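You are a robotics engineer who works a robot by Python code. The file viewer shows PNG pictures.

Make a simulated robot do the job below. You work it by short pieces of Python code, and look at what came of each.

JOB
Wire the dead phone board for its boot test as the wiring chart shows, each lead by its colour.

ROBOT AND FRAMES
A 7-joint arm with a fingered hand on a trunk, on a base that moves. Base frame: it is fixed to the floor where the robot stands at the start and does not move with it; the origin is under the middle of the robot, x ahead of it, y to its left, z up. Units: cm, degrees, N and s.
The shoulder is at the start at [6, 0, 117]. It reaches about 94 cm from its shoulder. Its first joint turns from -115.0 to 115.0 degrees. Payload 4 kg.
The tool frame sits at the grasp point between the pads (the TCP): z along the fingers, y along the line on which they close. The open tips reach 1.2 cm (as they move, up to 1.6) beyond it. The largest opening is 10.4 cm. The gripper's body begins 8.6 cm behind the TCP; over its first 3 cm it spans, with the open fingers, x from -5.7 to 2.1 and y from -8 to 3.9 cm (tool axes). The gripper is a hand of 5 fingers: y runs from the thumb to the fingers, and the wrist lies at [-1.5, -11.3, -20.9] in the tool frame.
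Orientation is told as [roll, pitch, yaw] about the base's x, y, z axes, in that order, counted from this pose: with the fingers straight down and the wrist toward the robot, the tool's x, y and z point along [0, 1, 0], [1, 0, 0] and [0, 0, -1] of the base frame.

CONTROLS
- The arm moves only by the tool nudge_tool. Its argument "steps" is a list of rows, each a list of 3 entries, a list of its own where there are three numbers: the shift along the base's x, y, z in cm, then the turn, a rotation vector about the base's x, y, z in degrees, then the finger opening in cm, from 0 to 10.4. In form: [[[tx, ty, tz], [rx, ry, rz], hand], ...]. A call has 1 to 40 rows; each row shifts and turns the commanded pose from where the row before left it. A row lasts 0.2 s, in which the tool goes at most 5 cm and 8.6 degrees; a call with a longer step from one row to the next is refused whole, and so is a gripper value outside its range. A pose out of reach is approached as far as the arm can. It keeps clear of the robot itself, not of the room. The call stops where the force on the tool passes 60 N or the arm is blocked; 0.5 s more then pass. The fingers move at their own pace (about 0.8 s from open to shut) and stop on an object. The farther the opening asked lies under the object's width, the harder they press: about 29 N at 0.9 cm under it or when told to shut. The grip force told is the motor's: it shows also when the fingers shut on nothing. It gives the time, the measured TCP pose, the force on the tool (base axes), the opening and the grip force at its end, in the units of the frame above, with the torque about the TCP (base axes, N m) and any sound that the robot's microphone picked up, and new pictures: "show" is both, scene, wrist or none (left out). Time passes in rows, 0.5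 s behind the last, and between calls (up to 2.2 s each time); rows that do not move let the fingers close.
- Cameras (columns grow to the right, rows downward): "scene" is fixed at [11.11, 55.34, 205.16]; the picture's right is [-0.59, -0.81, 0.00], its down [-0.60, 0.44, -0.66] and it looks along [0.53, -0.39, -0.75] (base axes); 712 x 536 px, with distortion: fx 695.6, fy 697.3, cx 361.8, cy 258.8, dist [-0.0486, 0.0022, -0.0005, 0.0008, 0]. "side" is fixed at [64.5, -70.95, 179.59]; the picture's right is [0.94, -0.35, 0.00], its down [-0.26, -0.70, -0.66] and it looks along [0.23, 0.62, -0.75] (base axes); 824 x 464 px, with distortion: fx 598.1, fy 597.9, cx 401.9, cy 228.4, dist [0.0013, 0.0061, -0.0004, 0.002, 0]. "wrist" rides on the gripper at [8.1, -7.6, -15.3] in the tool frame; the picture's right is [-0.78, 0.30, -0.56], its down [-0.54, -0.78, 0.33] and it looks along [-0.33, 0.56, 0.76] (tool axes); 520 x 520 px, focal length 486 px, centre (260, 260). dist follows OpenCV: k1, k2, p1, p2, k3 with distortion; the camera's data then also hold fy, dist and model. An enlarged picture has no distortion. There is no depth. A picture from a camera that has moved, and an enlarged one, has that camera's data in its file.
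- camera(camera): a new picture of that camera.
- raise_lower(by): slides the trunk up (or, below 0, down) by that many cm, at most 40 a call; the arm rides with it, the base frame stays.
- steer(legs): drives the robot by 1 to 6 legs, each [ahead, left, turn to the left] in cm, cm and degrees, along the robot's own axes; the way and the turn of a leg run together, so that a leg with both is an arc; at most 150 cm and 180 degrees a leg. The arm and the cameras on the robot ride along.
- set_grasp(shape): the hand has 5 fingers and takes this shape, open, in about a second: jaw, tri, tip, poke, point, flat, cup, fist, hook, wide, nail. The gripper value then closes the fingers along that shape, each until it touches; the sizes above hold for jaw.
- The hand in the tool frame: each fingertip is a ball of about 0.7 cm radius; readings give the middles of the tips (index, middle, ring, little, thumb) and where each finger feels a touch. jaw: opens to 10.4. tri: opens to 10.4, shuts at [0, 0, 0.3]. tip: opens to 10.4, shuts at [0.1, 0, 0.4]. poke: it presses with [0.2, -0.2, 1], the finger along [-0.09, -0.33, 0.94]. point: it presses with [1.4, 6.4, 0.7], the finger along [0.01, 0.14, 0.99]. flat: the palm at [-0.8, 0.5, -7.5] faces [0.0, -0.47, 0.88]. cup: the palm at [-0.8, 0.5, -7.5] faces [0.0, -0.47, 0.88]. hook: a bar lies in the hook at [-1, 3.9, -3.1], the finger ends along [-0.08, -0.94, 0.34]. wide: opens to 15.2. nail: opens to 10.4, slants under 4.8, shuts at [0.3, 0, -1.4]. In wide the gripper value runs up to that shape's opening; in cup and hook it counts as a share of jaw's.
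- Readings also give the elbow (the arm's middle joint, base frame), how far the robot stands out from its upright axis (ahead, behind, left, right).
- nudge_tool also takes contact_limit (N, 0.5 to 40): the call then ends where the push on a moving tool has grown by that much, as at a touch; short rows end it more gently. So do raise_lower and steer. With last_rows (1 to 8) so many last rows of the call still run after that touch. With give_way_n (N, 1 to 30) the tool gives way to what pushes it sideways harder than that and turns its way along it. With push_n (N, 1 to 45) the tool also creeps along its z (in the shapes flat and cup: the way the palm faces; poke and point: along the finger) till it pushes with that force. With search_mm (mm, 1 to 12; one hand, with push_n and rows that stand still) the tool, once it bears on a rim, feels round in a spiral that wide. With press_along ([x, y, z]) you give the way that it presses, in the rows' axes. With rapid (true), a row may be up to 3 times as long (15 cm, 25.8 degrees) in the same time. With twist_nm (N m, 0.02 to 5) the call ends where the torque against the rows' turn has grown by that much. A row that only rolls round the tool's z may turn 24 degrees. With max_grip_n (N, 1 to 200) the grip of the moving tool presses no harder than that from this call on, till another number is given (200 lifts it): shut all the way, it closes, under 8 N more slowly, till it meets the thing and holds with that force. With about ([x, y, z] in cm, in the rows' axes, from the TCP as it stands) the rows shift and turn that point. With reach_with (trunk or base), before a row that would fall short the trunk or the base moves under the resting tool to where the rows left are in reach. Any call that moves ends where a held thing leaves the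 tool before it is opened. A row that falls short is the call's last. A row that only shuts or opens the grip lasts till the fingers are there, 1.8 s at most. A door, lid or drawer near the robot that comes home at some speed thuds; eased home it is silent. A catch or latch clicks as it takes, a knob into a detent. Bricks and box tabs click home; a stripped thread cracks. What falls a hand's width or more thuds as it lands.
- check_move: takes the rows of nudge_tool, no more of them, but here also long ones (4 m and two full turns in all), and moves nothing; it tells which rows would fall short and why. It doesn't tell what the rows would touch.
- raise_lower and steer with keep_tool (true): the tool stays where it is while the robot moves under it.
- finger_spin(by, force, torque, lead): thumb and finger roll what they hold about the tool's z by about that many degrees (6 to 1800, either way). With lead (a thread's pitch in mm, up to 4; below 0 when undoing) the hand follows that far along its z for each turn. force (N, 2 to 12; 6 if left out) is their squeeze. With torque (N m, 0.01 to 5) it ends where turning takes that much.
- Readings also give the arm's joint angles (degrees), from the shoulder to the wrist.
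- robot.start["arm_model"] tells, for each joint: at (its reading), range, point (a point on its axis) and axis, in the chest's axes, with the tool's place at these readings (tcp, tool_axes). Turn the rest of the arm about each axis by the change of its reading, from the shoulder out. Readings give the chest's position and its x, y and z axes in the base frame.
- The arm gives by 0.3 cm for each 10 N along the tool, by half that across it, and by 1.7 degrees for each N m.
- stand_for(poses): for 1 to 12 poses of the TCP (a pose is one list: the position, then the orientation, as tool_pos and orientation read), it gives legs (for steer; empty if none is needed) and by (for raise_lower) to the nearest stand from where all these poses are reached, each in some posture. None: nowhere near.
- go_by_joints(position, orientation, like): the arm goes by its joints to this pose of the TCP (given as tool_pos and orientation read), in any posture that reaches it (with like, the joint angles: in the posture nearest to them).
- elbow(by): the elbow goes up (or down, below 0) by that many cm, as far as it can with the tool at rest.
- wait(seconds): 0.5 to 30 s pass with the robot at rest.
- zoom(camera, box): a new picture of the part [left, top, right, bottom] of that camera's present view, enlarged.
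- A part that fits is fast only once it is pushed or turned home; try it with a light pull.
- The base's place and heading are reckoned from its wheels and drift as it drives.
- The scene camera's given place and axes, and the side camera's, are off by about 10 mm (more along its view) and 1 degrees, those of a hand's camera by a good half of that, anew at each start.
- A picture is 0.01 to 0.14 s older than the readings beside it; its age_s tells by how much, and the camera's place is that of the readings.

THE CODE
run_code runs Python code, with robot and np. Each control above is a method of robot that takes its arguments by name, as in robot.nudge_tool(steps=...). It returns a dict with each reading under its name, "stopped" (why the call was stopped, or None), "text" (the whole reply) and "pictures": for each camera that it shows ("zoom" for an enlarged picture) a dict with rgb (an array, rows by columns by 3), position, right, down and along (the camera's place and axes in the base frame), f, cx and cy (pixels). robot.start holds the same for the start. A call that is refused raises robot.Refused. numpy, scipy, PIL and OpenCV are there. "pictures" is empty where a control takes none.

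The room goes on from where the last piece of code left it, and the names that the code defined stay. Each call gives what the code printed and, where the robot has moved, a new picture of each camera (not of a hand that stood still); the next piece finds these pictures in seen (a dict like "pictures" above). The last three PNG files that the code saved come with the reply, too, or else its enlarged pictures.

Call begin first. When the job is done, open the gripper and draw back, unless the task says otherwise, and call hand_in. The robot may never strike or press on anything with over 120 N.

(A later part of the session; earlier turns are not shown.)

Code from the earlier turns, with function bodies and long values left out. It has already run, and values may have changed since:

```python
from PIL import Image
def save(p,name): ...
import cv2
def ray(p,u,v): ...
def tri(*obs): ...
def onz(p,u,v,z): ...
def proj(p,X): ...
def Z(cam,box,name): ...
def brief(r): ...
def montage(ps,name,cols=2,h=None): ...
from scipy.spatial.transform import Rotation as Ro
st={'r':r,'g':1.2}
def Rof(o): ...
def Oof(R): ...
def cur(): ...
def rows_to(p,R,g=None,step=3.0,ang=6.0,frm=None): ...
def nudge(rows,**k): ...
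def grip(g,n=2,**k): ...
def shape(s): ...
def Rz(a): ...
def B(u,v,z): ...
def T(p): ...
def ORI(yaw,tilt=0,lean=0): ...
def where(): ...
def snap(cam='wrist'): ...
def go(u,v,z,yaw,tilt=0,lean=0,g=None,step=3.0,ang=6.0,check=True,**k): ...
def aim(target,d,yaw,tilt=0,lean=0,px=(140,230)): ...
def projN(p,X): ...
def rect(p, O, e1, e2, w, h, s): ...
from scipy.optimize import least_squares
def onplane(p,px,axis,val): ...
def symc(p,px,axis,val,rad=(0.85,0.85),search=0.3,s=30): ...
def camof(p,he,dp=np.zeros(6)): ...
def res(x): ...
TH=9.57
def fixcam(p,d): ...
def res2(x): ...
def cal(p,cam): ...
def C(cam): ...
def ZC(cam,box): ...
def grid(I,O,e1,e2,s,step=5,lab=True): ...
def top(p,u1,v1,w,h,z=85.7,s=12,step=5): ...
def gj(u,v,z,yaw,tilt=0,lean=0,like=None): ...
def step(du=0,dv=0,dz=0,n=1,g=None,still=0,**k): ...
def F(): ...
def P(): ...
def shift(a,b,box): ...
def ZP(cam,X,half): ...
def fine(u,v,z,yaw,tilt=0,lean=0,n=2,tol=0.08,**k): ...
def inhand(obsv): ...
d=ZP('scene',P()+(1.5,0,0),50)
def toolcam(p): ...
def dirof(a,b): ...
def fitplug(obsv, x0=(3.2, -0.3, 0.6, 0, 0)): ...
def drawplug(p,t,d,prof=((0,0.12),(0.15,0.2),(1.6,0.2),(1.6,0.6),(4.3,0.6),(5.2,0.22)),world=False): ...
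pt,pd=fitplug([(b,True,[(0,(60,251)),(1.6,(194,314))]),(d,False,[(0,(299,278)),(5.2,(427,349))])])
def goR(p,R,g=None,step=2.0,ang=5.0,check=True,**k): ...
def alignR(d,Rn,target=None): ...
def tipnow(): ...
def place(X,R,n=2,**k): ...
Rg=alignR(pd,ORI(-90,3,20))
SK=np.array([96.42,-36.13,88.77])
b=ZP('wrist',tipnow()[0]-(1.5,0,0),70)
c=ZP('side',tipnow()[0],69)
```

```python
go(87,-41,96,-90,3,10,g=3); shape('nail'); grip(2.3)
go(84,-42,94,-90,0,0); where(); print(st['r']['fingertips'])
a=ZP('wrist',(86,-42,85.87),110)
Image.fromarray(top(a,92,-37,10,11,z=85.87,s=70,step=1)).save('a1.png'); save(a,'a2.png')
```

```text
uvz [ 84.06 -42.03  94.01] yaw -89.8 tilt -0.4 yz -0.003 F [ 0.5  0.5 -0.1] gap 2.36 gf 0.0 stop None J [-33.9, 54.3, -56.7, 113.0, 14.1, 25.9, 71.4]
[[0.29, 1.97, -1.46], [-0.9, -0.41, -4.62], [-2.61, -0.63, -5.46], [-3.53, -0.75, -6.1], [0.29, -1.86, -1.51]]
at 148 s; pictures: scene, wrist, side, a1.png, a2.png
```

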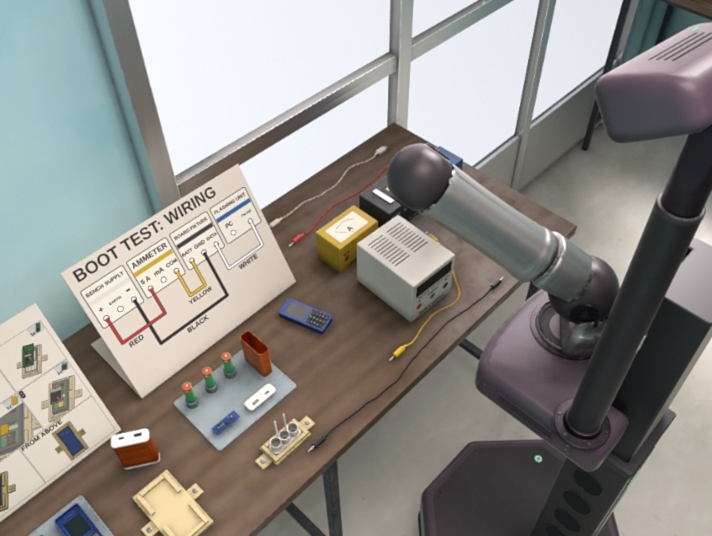

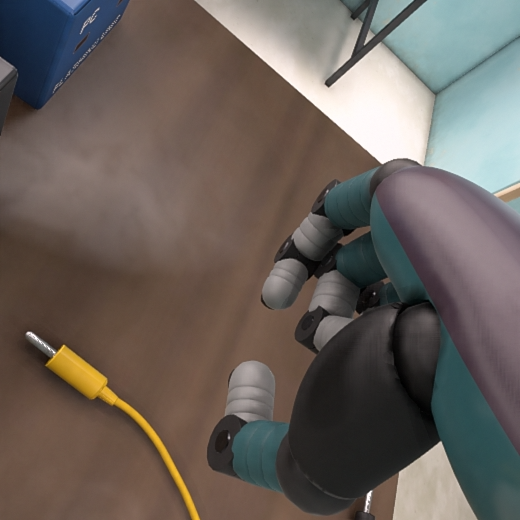

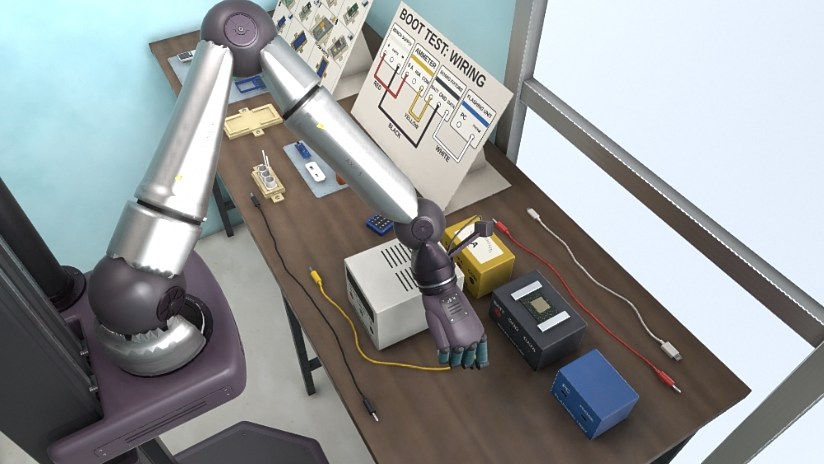

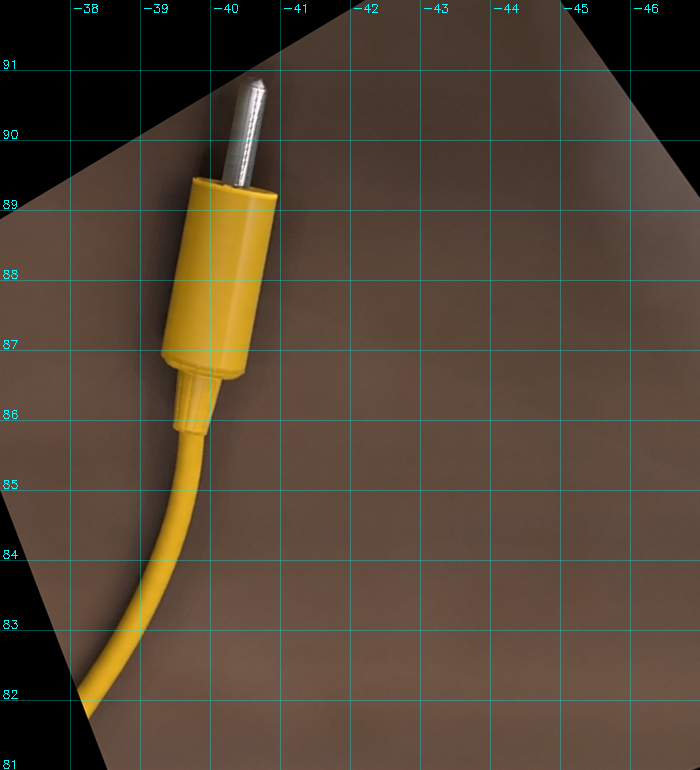

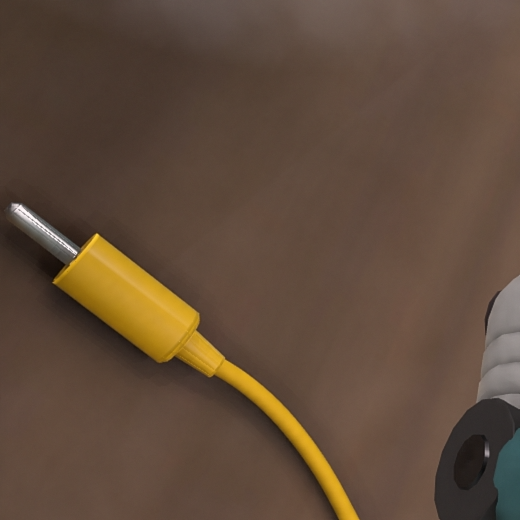

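```python
ZT=85.27
def over(tip,rear,s,tilt,gp,h,lean=0,g=None,**k):
    tip=np.array(tip,float);d=tip-np.array(rear,float);d/=np.linalg.norm(d); hd=np.degrees(np.arctan2(d[1],d[0]))
    R=ORI(hd-90,tilt,lean); q=tip-s*d; X=B(q[0],q[1],ZT+h)-R@np.array(gp,float)
    for i in range(2):
        r=goR(X,R,g=g,step=2.5,ang=6,check=(i==0),**k)
        if r is None or r['stopped'] or np.linalg.norm(cur()[0]-X)<0.1: break
    return r
def tips():
    r=st['r']; print('  gap',r['finger_gap'],'gf',r['gripper_force'],'tips',r['fingertips'][0],r['fingertips'][1],r['fingertips'][4],'touch',r.get('touch'))
NP=(0.3,0,-1.45)
over((90.9,-40.68),(85.83,-39.7),3.3,6,NP,2.0); where()
r=step(dz=-1.8,n=12,contact_limit=2.5); where(); tips()
r=nudge([[[0,0,0],[0,0,0],2.3]]*4,push_n=3); where(); tips()
r=nudge([[[0,0,0],[0,0,0],0]]*4,push_n=3,max_grip_n=6); where(); tips()
a=ZC('wrist',[170,240,330,400])
r=step(dz=1.6,n=2,still=1); where(); tips()
b=ZC('wrist',[170,240,330,400])
st['r']=robot.wait(seconds=10); tips()
c=ZC('wrist',[170,240,330,400])
montage([a,b,c],'a1.png',cols=3)
```

```text
uvz [ 87.65 -39.98  85.77] yaw -100.7 tilt 6.2 yz 0.007 F [-0.3  0.4 -0.6] gap 2.36 gf 0.1 stop None J [-34.0, 69.9, -52.0, 104.3, 24.1, 26.6, 87.2]
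uvz [ 87.67 -39.98  85.77] yaw -100.7 tilt 6.2 yz 0.007 F [ 0.  -0.5  0. ] gap 2.36 gf 0.1 stop stopped in row 3: the force on the tool changed by as much as was asked; the commanded pose now lies on the row's line, as far along as the tool got J [-33.9, 69.9, -52.0, 104.2, 24.2, 26.6, 87.2]
  gap 2.36 gf 0.1 tips [0.29, 1.97, -1.46] [-0.9, -0.41, -4.62] [0.29, -1.86, -1.51] touch None
uvz [ 87.67 -40.01  85.67] yaw -100.8 tilt 6.2 yz 0.003 F [-0.4 -0.2  2.3] gap 2.36 gf 0.1 stop None J [-33.7, 69.8, -51.7, 104.1, 24.2, 26.5, 87.0]
  gap 2.36 gf 0.1 tips [0.29, 1.97, -1.46] [-0.9, -0.41, -4.62] [0.29, -1.86, -1.51] touch None
uvz [ 87.64 -40.03  85.52] yaw -100.6 tilt 6.0 yz 0.000 F [-0.6 -1.   1.7] gap 0.01 gf 6.3 stop None J [-33.5, 69.8, -51.5, 104.1, 24.3, 26.3, 86.9]
  gap 0.01 gf 6.3 tips [0.4, 0.3, -1.44] [-0.83, -0.44, -5.42] [0.29, -0.66, -1.48] touch None
uvz [ 87.64 -40.12  87.04] yaw -101.1 tilt 6.1 yz 0.012 F [-0.4 -0.3  0.1] gap 0.01 gf 5.9 stop None J [-34.6, 68.7, -53.3, 104.7, 23.6, 27.9, 87.0]
  gap 0.01 gf 5.9 tips [0.4, 0.3, -1.44] [-0.76, -0.22, -5.88] [0.29, -0.66, -1.48] touch None
  gap 0.01 gf 6.1 tips [0.4, 0.3, -1.44] [-0.76, -0.22, -5.88] [0.29, -0.66, -1.48] touch None
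at 165 s; pictures: scene, wrist, side, a1.png
```

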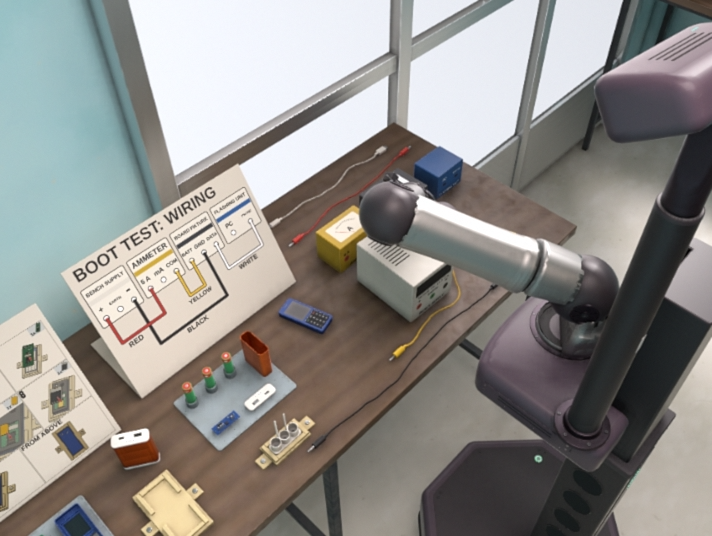

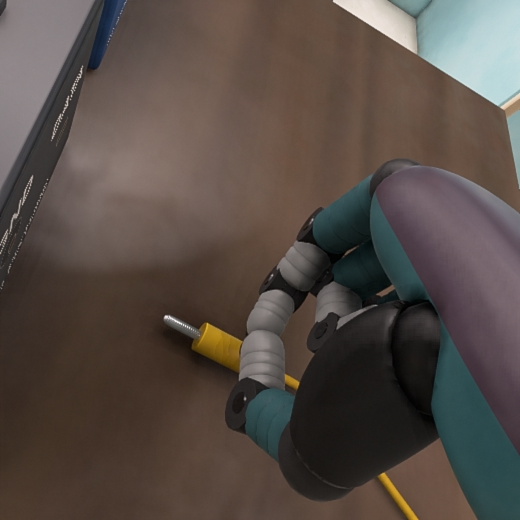

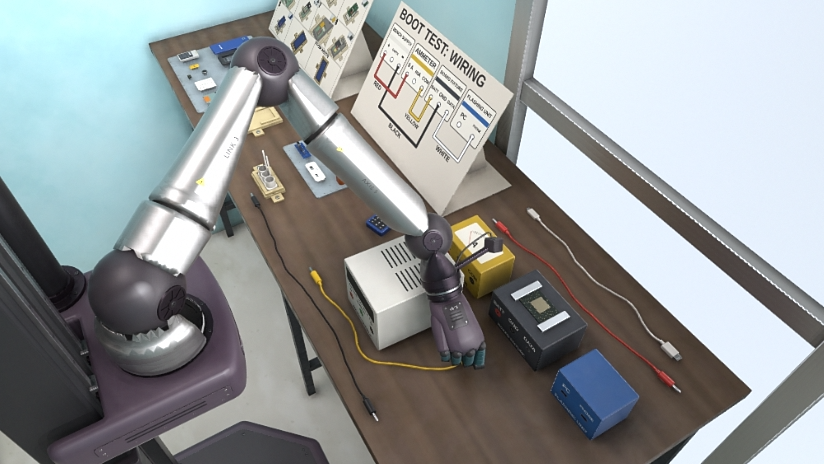

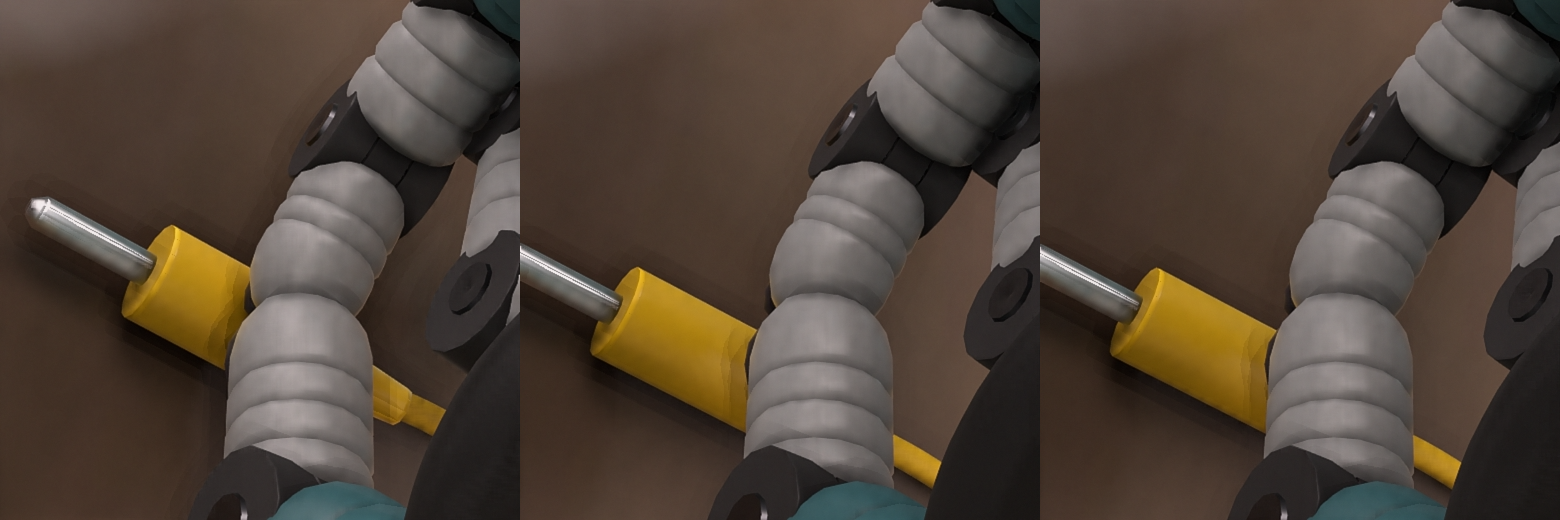

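```python
step(dz=3,n=2,g=2.5); shape('tri'); grip(2.5)
TP=(0,0,0.4)
over((90.9,-40.68),(85.83,-39.7),3.15,0,TP,1.6,lean=-2); where()
r=nudge([[[0,0,-0.2],[0,0,0],2.5]]*4+[[[0,0,0],[0,0,0],2.5]]*2); where(); tips()
r=nudge([[[0,0,0],[0,0,0],2.5]]*5,push_n=8); where(); tips()
r=nudge([[[0,0,0],[0,0,0],0]]*3,push_n=8,max_grip_n=10); where(); tips()
a=ZC('wrist',[150,260,310,420])
r=step(dz=1.2,n=2,still=1,max_grip_n=7); where(); tips()
b=ZC('wrist',[150,260,310,420])
r=step(dv=-8,n=4); tips()
st['r']=robot.wait(seconds=8); tips()
c=ZC('wrist',[150,260,310,420])
montage([a,b,c],'a1.png',cols=3)
```

```text
uvz [ 88.01 -40.    87.27] yaw -101.1 tilt 0.1 yz 0.038 F [-0.2 -0.8  0.1] gap 2.45 gf 0.0 stop None J [-34.0, 70.4, -54.4, 99.2, 20.7, 36.8, 86.4]
uvz [ 88.06 -39.87  86.48] yaw -101.1 tilt 0.1 yz 0.040 F [-0.8  0.3  0.5] gap 2.45 gf 0.1 stop None J [-33.8, 71.4, -53.8, 98.8, 21.1, 36.3, 86.9]
  gap 2.45 gf 0.1 tips [0.94, 1.98, 0.29] [-0.88, 1.99, 0.38] [-0.04, -1.99, 0.31] touch None
uvz [ 88.02 -39.93  86.27] yaw -101.1 tilt 0.3 yz 0.033 F [-0.2  1.7  8. ] gap 2.54 gf 0.1 stop None J [-33.4, 71.4, -53.4, 98.7, 21.3, 35.9, 86.8]
  gap 2.54 gf 0.1 tips [0.94, 1.98, 0.29] [-0.88, 1.99, 0.38] [-0.04, -1.99, 0.31] touch [None, None, None, None, [0.31, -2.4, 1.22]]
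uvz [ 88.15 -39.92  86.25] yaw -101.1 tilt 0.5 yz 0.031 F [0.7 1.7 7.9] gap 0.58 gf 10.0 stop None J [-33.4, 71.3, -53.3, 98.8, 21.4, 35.7, 86.7]
  gap 0.58 gf 10.0 tips [0.82, 0.91, 0.44] [-0.84, 0.78, 0.38] [-0.05, -1.35, 0.27] touch [[0.93, 0.4, 0.46], [-0.81, 0.26, 0.42], None, None, [0.19, -1.11, 0.74]]
uvz [ 88.08 -39.85  87.02] yaw -101.1 tilt 0.5 yz 0.033 F [-0.3  0.4  0. ] gap 0.5 gf 6.2 stop None J [-33.9, 70.3, -54.0, 99.4, 21.0, 36.2, 86.4]
  gap 0.5 gf 6.2 tips [0.82, 0.91, 0.44] [-0.94, 0.63, 0.38] [-0.05, -1.35, 0.27] touch [[0.87, 0.38, 0.6], [-0.87, 0.26, 0.45], None, None, [-0.2, -0.78, 0.53]]
  gap 0.48 gf 7.0 tips [0.82, 0.91, 0.44] [-0.94, 0.63, 0.38] [-0.05, -1.35, 0.27] touch [[0.8, 0.39, 0.52], [-0.93, 0.15, 0.54], None, None, [-0.06, -0.78, 0.49]]
  gap 0.01 gf 3.3 tips [0.72, 0.49, 0.4] [-0.92, 0.29, 0.37] [-0.05, -0.78, 0.15] touch [[0.7, 0.12, 0.65], None, None, None, [-0.43, -0.62, 0.78]]
at 186 s; pictures: scene, wrist, side, a1.png
```

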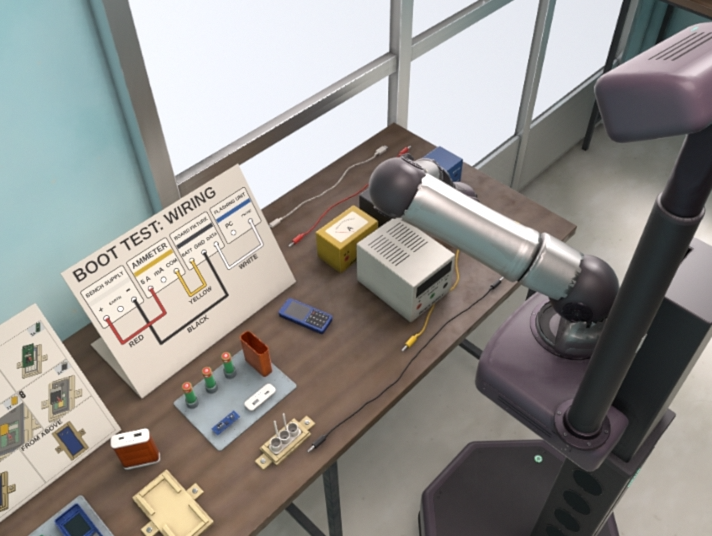

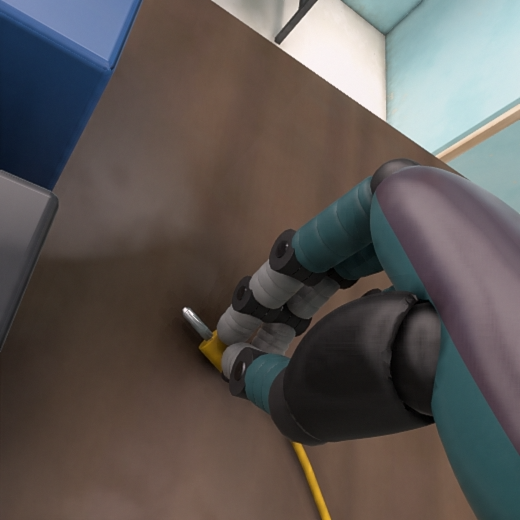

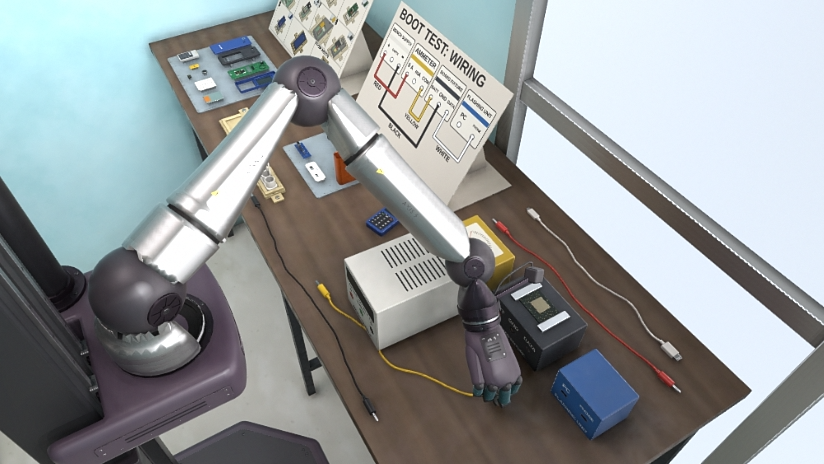

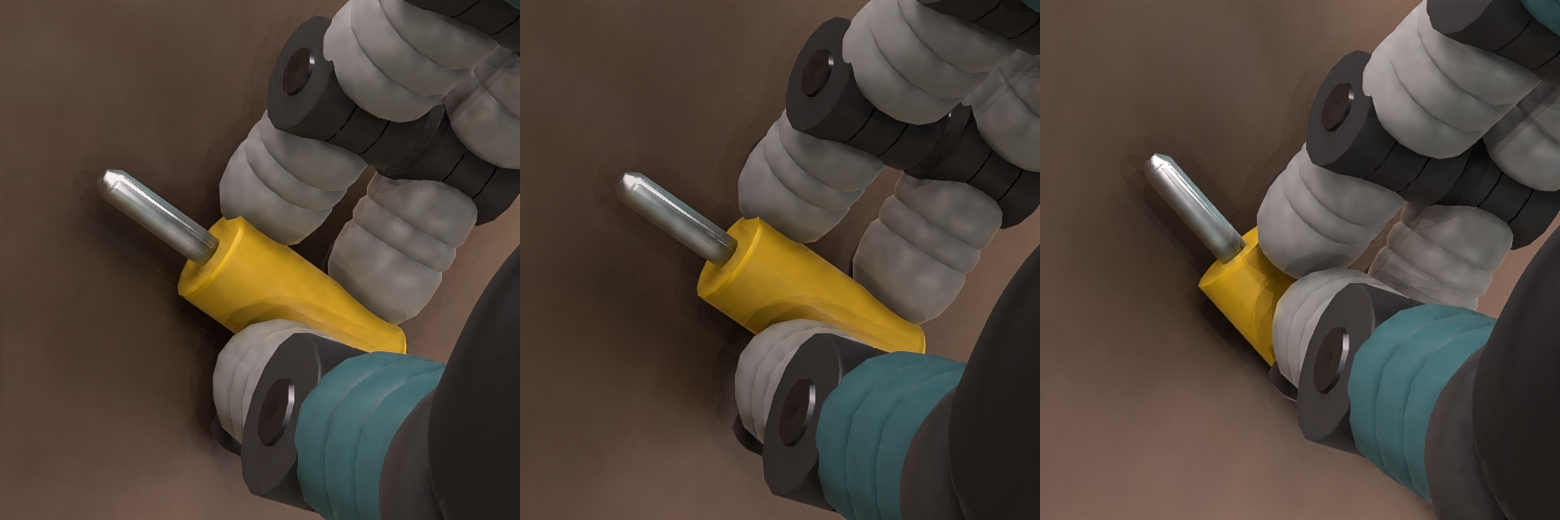

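```python
step(dz=-0.3); grip(2.6); step(dz=6,n=3); shape('nail'); grip(2.3)
go(86,-48,92,-95,0,0); where()
a=ZP('wrist',(88,-48,85.87),120)
Image.fromarray(top(a,93,-43,10,10,z=85.87,s=70,step=1)).save('a1.png')
```

```text
uvz [ 85.85 -47.99  92.26] yaw -95.4 tilt -0.2 yz 0.000 F [ 0.4 -0.1 -0.1] gap 2.33 gf 0.1 stop None J [-22.7, 59.6, -54.3, 104.2, 16.6, 27.7, 70.2]
at 195 s; pictures: scene, wrist, side, a1.png
```

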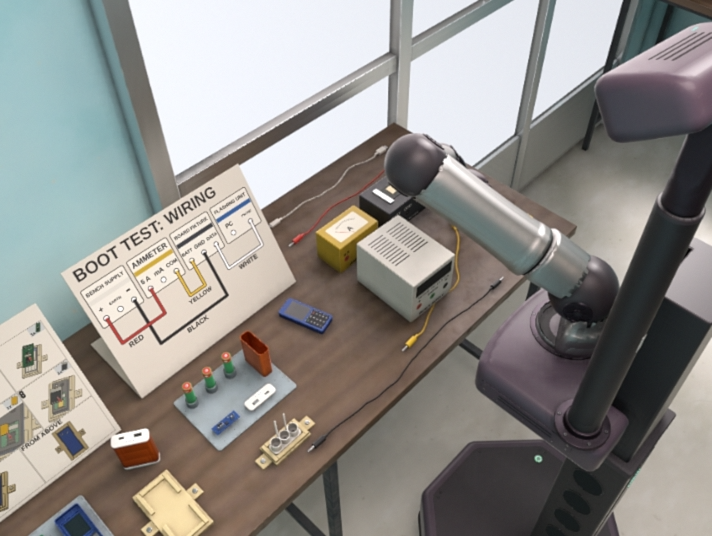

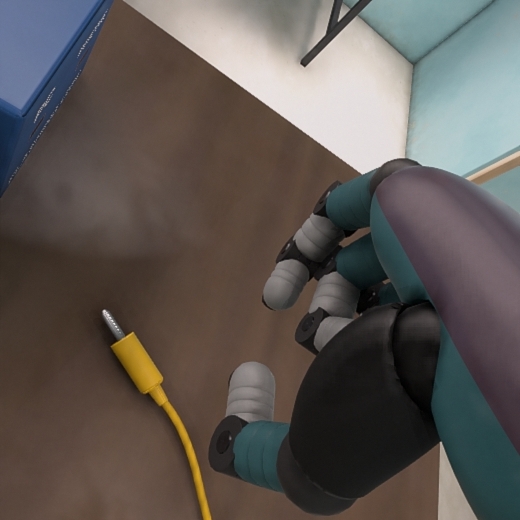

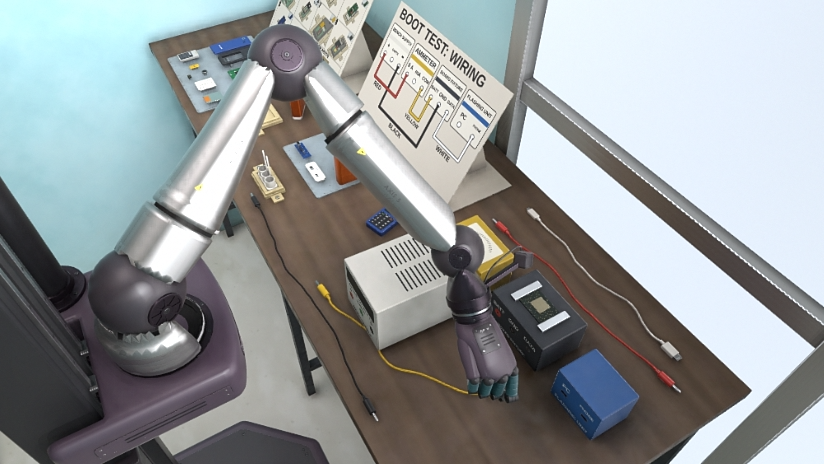

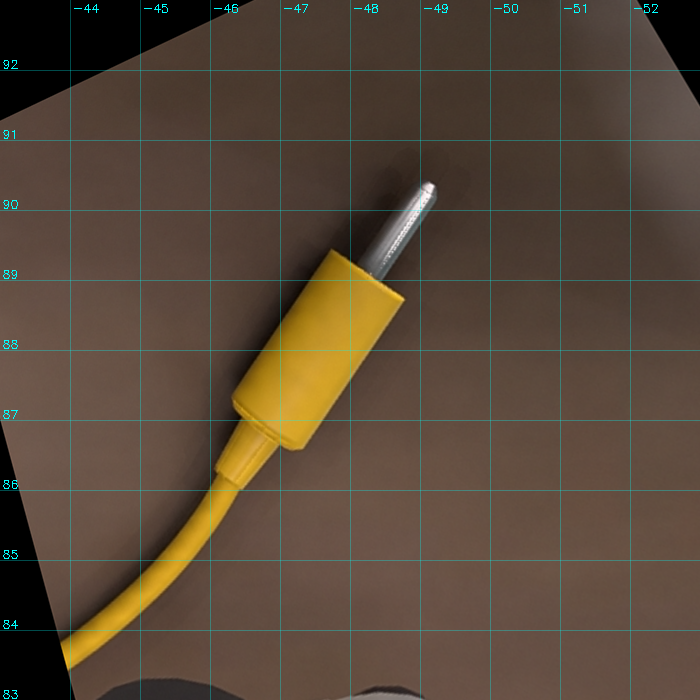

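```python
over((90.38,-49.17),(86.15,-46.27),3.2,3,NP,2.0,contact_limit=5); where()
r=nudge([[[0,0,-0.25],[0,0,0],2.3]]*4+[[[0,0,0],[0,0,0],2.3]]*2); where(); tips()
r=nudge([[[0,0,0],[0,0,0],2.3]]*5,push_n=3); where(); tips()
r=nudge([[[0,0,0],[0,0,0],0]]*3,push_n=3,max_grip_n=5); where(); tips()
WB=[170,240,330,400]
a=ZC('wrist',WB)
r=step(dz=1.6,n=2,still=1); where(); tips()
b=ZC('wrist',WB)
st['r']=robot.wait(seconds=10); tips()
c=ZC('wrist',WB)
montage([a,b,c],'a1.png',cols=3)
```

```text
uvz [ 87.49 -47.3   85.85] yaw -124.4 tilt 3.4 yz 0.000 F [-0.3 -0.7 -0.2] gap 2.33 gf 0.0 stop None J [-21.4, 75.3, -55.4, 89.5, 26.2, 47.6, 96.7]
uvz [ 87.42 -47.39  84.76] yaw -124.4 tilt 3.4 yz 0.000 F [-0.6  0.6  0.2] gap 2.33 gf 0.1 stop None J [-21.0, 76.4, -54.7, 89.1, 26.6, 46.8, 97.1]
  gap 2.33 gf 0.1 tips [0.18, 1.86, -1.44] [-0.81, -0.4, -4.8] [0.2, -1.93, -1.53] touch None
uvz [ 87.55 -47.22  84.22] yaw -124.4 tilt 3.4 yz 0.000 F [-0.7 -0.8  2.4] gap 2.38 gf 0.1 stop None J [-20.8, 77.0, -54.5, 88.7, 26.7, 46.6, 97.3]
  gap 2.38 gf 0.1 tips [0.18, 1.86, -1.44] [-0.81, -0.4, -4.8] [0.22, -1.98, -1.5] touch [[0.55, 1.58, -0.69], None, None, None, [-0.14, -1.91, -0.61]]
uvz [ 87.45 -47.47  84.19] yaw -124.4 tilt 3.4 yz 0.000 F [-0.6  0.1  1. ] gap 0.98 gf 4.9 stop None J [-20.7, 77.1, -54.4, 88.6, 26.8, 46.6, 97.4]
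  gap 0.98 gf 4.9 tips [0.39, 0.99, -1.52] [-0.78, -0.35, -5.0] [0.29, -1.28, -1.58] touch [[0.48, 0.82, -1.05], None, None, None, [0.3, -0.73, -1.46]]
uvz [ 87.43 -47.34  85.83] yaw -124.4 tilt 3.4 yz 0.000 F [-0.3 -0.6 -0.7] gap 0.73 gf 5.1 stop None J [-21.2, 75.2, -55.4, 89.7, 26.1, 47.3, 96.6]
  gap 0.73 gf 5.1 tips [0.2, 1.05, -1.49] [-0.78, -0.33, -5.73] [0.14, -1.29, -1.55] touch [[0.43, 0.51, -1.38], None, None, None, [0.19, -0.75, -1.33]]
  gap 0.74 gf 5.0 tips [0.41, 1.01, -1.37] [-0.78, -0.33, -5.73] [0.28, -1.3, -1.47] touch [[0.27, 0.53, -1.26], None, None, None, [0.19, -0.75, -1.38]]
at 214 s; pictures: scene, wrist, side, a1.png
```

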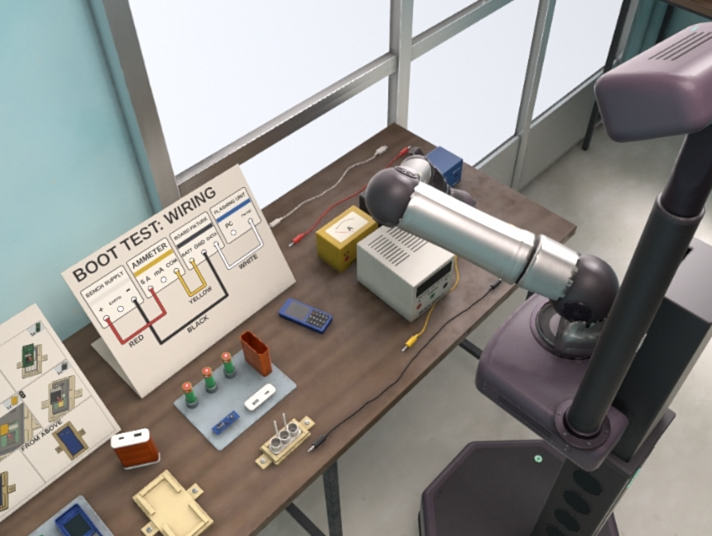

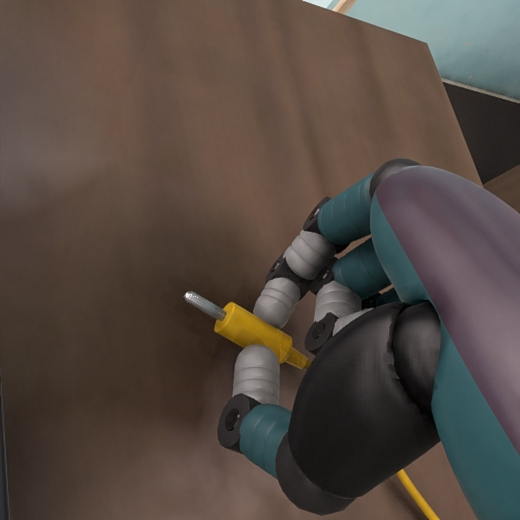

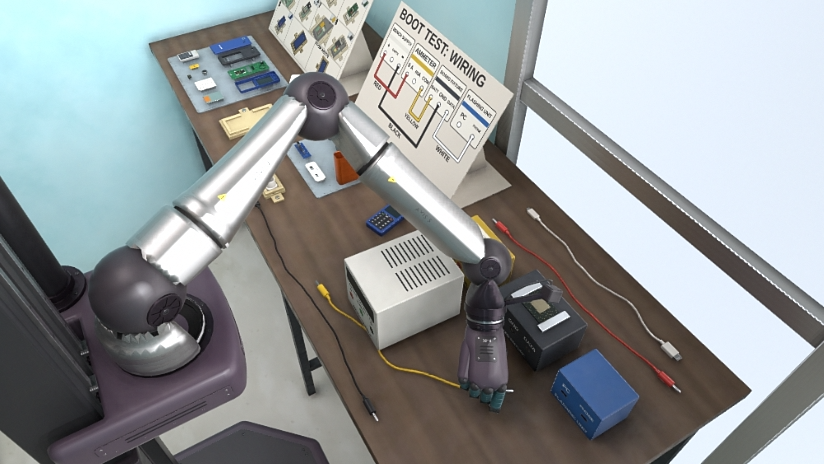

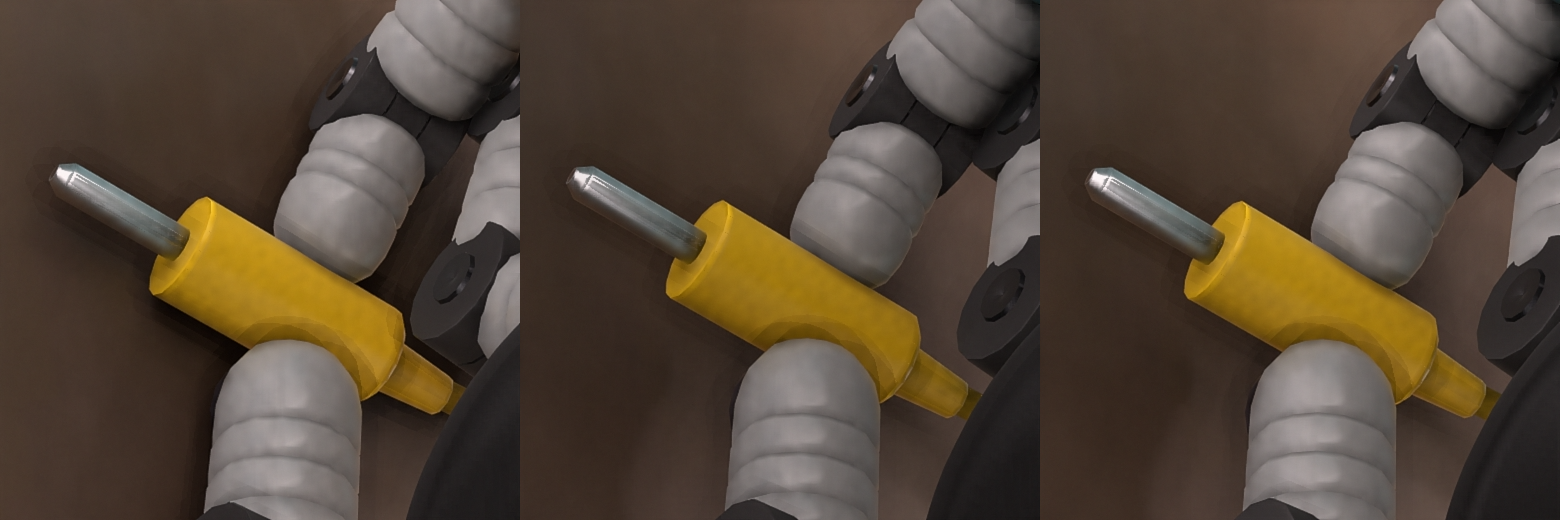

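```python
SPH=[(-1.5,-11.3,-20.9,5.2),(-1.5,-8.6,-17.3,4.3),(-1.5,-7.1,-15.3,4.0),(-1.5,-5,-12.5,3.3),(0.7,-4.5,-9.8,1.7),(0.4,-4.8,-7.3,1.5),(0.3,-4.9,-5.4,1.3),(0.3,-3.6,-2.5,1.05),(0.3,-1.4,-1.5,0.75),(0.3,1.2,-1.5,0.75),(0.4,3.1,-2.6,0.95),(0.7,4.8,-4.6,1.0),(1.05,2.9,-8,1.05),(0.6,0,-9.5,1.5),(-4.2,0,-9.3,1.6),(-4,-3,-11,1.7),(-4.7,2,-7.8,1.1),(-4.4,2.5,-4.2,1.0),(-2.7,3,-4,1.0),(-0.9,3.3,-3.9,1.0),(-0.9,1,-3.3,0.9),(-2.6,0.7,-3.8,0.9),(-3.9,0.5,-4.3,0.9),(8.4,-8.2,-16.1,2.6),(4.5,-8.5,-17,1.5)]
BOX={'sup':[(75,92.2),(-31.2,-17.9),(85,97.4)],'amm':[(96.4,104.4),(-29.8,-17.4),(85,93.2)],'fix':[(96.4,106),(-47.6,-33.7),(85,93.6)],'fla':[(96.4,103.9),(-61.5,-51.6),(85,92.7)],'table':[(65,125.5),(-68,110),(80,85.05)],'phone':[(87,99.5),(-7.5,1.5),(85,86.8)],'tube':[(87,97),(10,18),(85,95)],'jig':[(71,77),(13,27),(85,91)]}
def clear(p,R,show=True):
    A=np.array(SPH); c=(A[:,:3]@R.T+p)@Rz(TH); out={}
    for n,bx in BOX.items():
        bx=np.array(bx); d=np.linalg.norm(np.maximum(0,np.maximum(bx[:,0]-c,c-bx[:,1])),axis=1)-A[:,3]; out[n]=(round(float(d.min()),1),int(d.argmin()))
    # chart panel
    a=np.array([101.5,85.2]);e=np.array([15.5,27.5]); t=np.clip(((c[:,[0,2]]-a)@e)/(e@e),0,1)
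    d=np.hypot(np.linalg.norm(c[:,[0,2]]-a-t[:,None]*e,axis=1),np.maximum(0,-8.7-c[:,1]))-A[:,3]; out['chart']=(round(float(d.min()),1),int(d.argmin()))
    o={k:v for k,v in out.items() if v[0]<3}
    if show: print('clear',o)
    return min(v[0] for k,v in out.items() if k!='table')
clear(B(87.67,-40,85.7),ORI(-100.7,6.2))
pt=np.array([3.6,-0.1,-1.15]);pd=dirof(0,0.05)
for le in (10,20,30,40):
    Rg=alignR(pd,ORI(-90,3,le)); print(le); clear(B(*(SK+(-1.5,0,0)))-Rg@pt,Rg); clear(B(*(SK+(1.6,0,0)))-Rg@pt,Rg)
step(dz=2,n=2); go(85,-46,87.6,-90,3,25,step=2,ang=5); where(); tips()
b=ZC('wrist',WB); d=ZP('scene',P()+(1,0,1.3),50)
montage([b,d],'a1.png')
```

```text
clear {'sup': (-0.4, 2), 'table': (1.4, 8)}
10
clear {'sup': (-0.4, 6), 'table': (2.9, 9)}
clear {'sup': (0.4, 3), 'amm': (1.7, 6), 'fix': (0.4, 11), 'table': (2.9, 9)}
20
clear {'sup': (0.5, 6), 'table': (2.7, 9)}
clear {'sup': (1.6, 6), 'amm': (2.6, 6), 'fix': (0.3, 12), 'table': (2.7, 9)}
30
clear {'sup': (1.4, 7), 'table': (2.3, 10)}
clear {'sup': (2.3, 6), 'fix': (0.2, 12), 'table': (2.3, 10)}
40
clear {'sup': (2.0, 7), 'table': (1.7, 10)}
clear {'sup': (2.8, 7), 'fix': (0.2, 12), 'table': (1.7, 10)}
uvz [ 85.04 -45.85  87.62] yaw -88.8 tilt 3.0 yz -0.424 F [ 0.2 -0.1  0.1] gap 0.74 gf 4.6 stop None J [7.7, 49.3, -26.9, 103.6, 26.2, 24.7, 42.6]
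  gap 0.74 gf 4.6 tips [0.41, 1.01, -1.37] [-0.78, -0.33, -5.73] [0.28, -1.3, -1.47] touch [[0.42, 0.48, -1.34], None, None, None, [0.17, -0.69, -1.41]]
at 217 s; pictures: scene, wrist, side, a1.png
```

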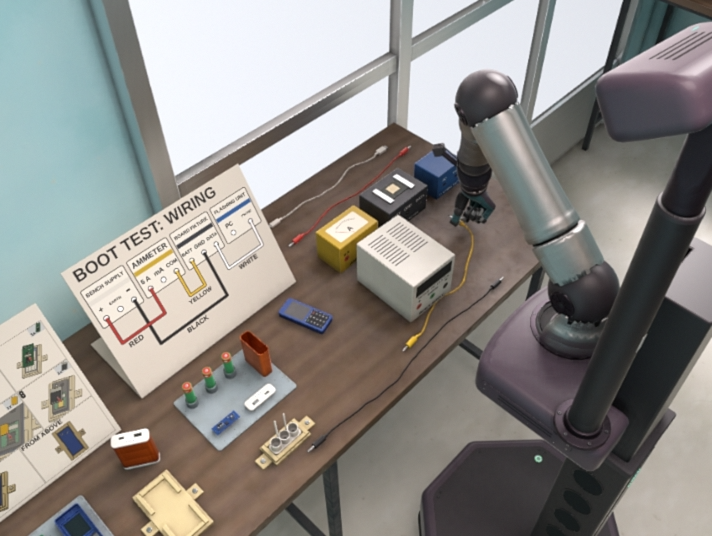

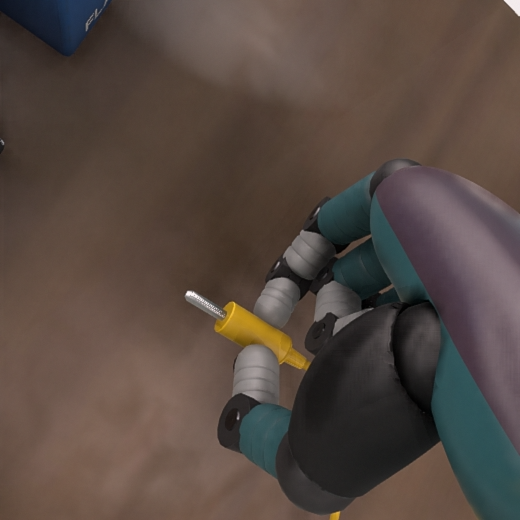

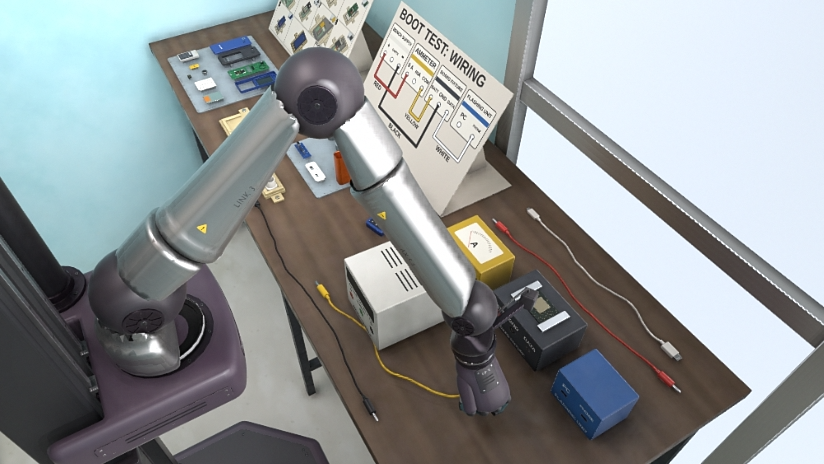

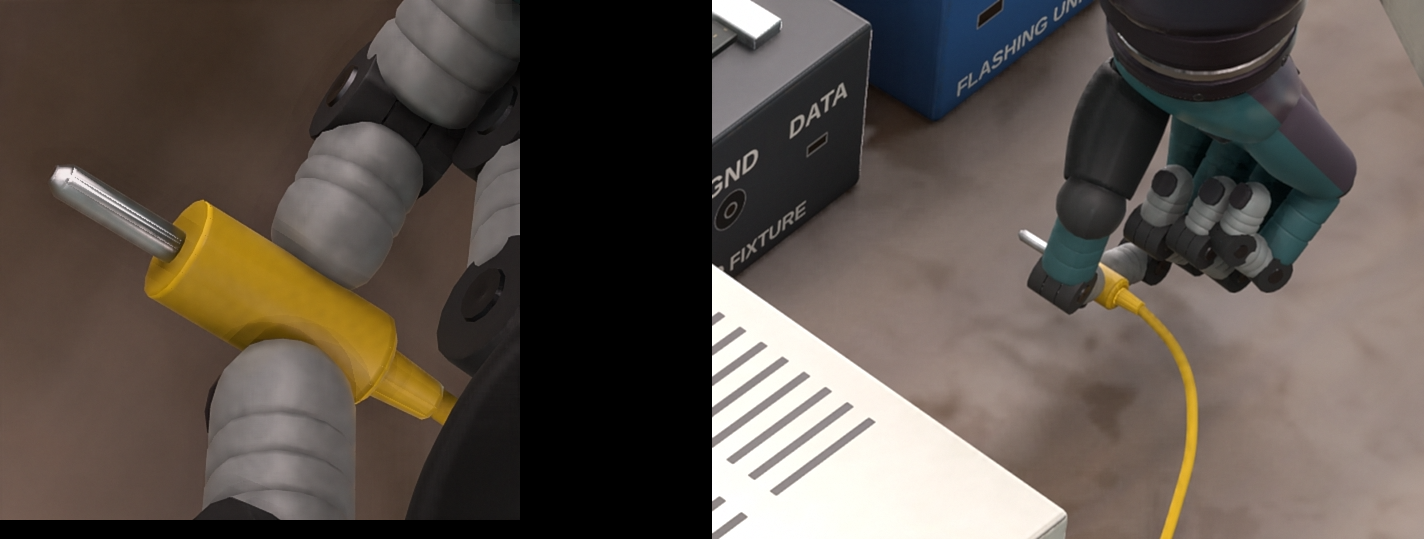

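```python
pt,pd=fitplug([(b,True,[(0,(54,176)),(1.6,(175,247)),(5.2,(435,403))]),(d,False,[(0,(309,234)),(5.2,(429,307))])],x0=(3.5,0,-1.2,0,0))
I1=[drawplug(b,pt,pd),drawplug(d,pt,pd)]
Rg=alignR(pd,ORI(-90,3,30)); clear(B(*(SK+(-1.2,0,0)))-Rg@pt,Rg); clear(B(*(SK+(1.6,0,0)))-Rg@pt,Rg)
r=place(SK+(-1.5,-4,0.3),Rg,n=1)
if not r['stopped']: r=place(SK+(-1.2,0,0),Rg,contact_limit=4)
where(); tips()
b=ZC('wrist',WB)
montage(I1+[drawplug(b,pt,pd)],'a1.png',cols=2)
```

```text
tip [ 3.57 -0.13 -0.96] dir [0.997 0.03  0.067] ang [1.7 3.8] off [-0.    0.    0.06 -0.03] res 1.0
clear {'sup': (1.6, 7), 'table': (2.3, 10)}
clear {'sup': (2.4, 6), 'fix': (0.2, 12), 'table': (2.3, 10)}
tip [ 95.04 -39.92  88.89] [ 1.    -0.    -0.002] F [-0.1  0.6 -0.5] gf 5.3
tip [ 95.16 -36.04  88.73] [ 1.    -0.001  0.006] F [ 0.6  0.7 -0.2] gf 5.4
uvz [ 91.67 -35.66  87.56] yaw -87.9 tilt 4.5 yz -0.492 F [ 0.6  0.7 -0.2] gap 0.7 gf 5.4 stop None J [-3.8, 51.3, -26.1, 98.4, 28.3, 30.3, 54.5]
  gap 0.7 gf 5.4 tips [0.35, 0.98, -1.36] [-0.78, -0.33, -5.73] [0.26, -1.33, -1.46] touch [[0.35, 0.46, -1.33], None, None, None, [0.22, -0.67, -1.4]]
at 222 s; pictures: scene, wrist, side, a1.png
```

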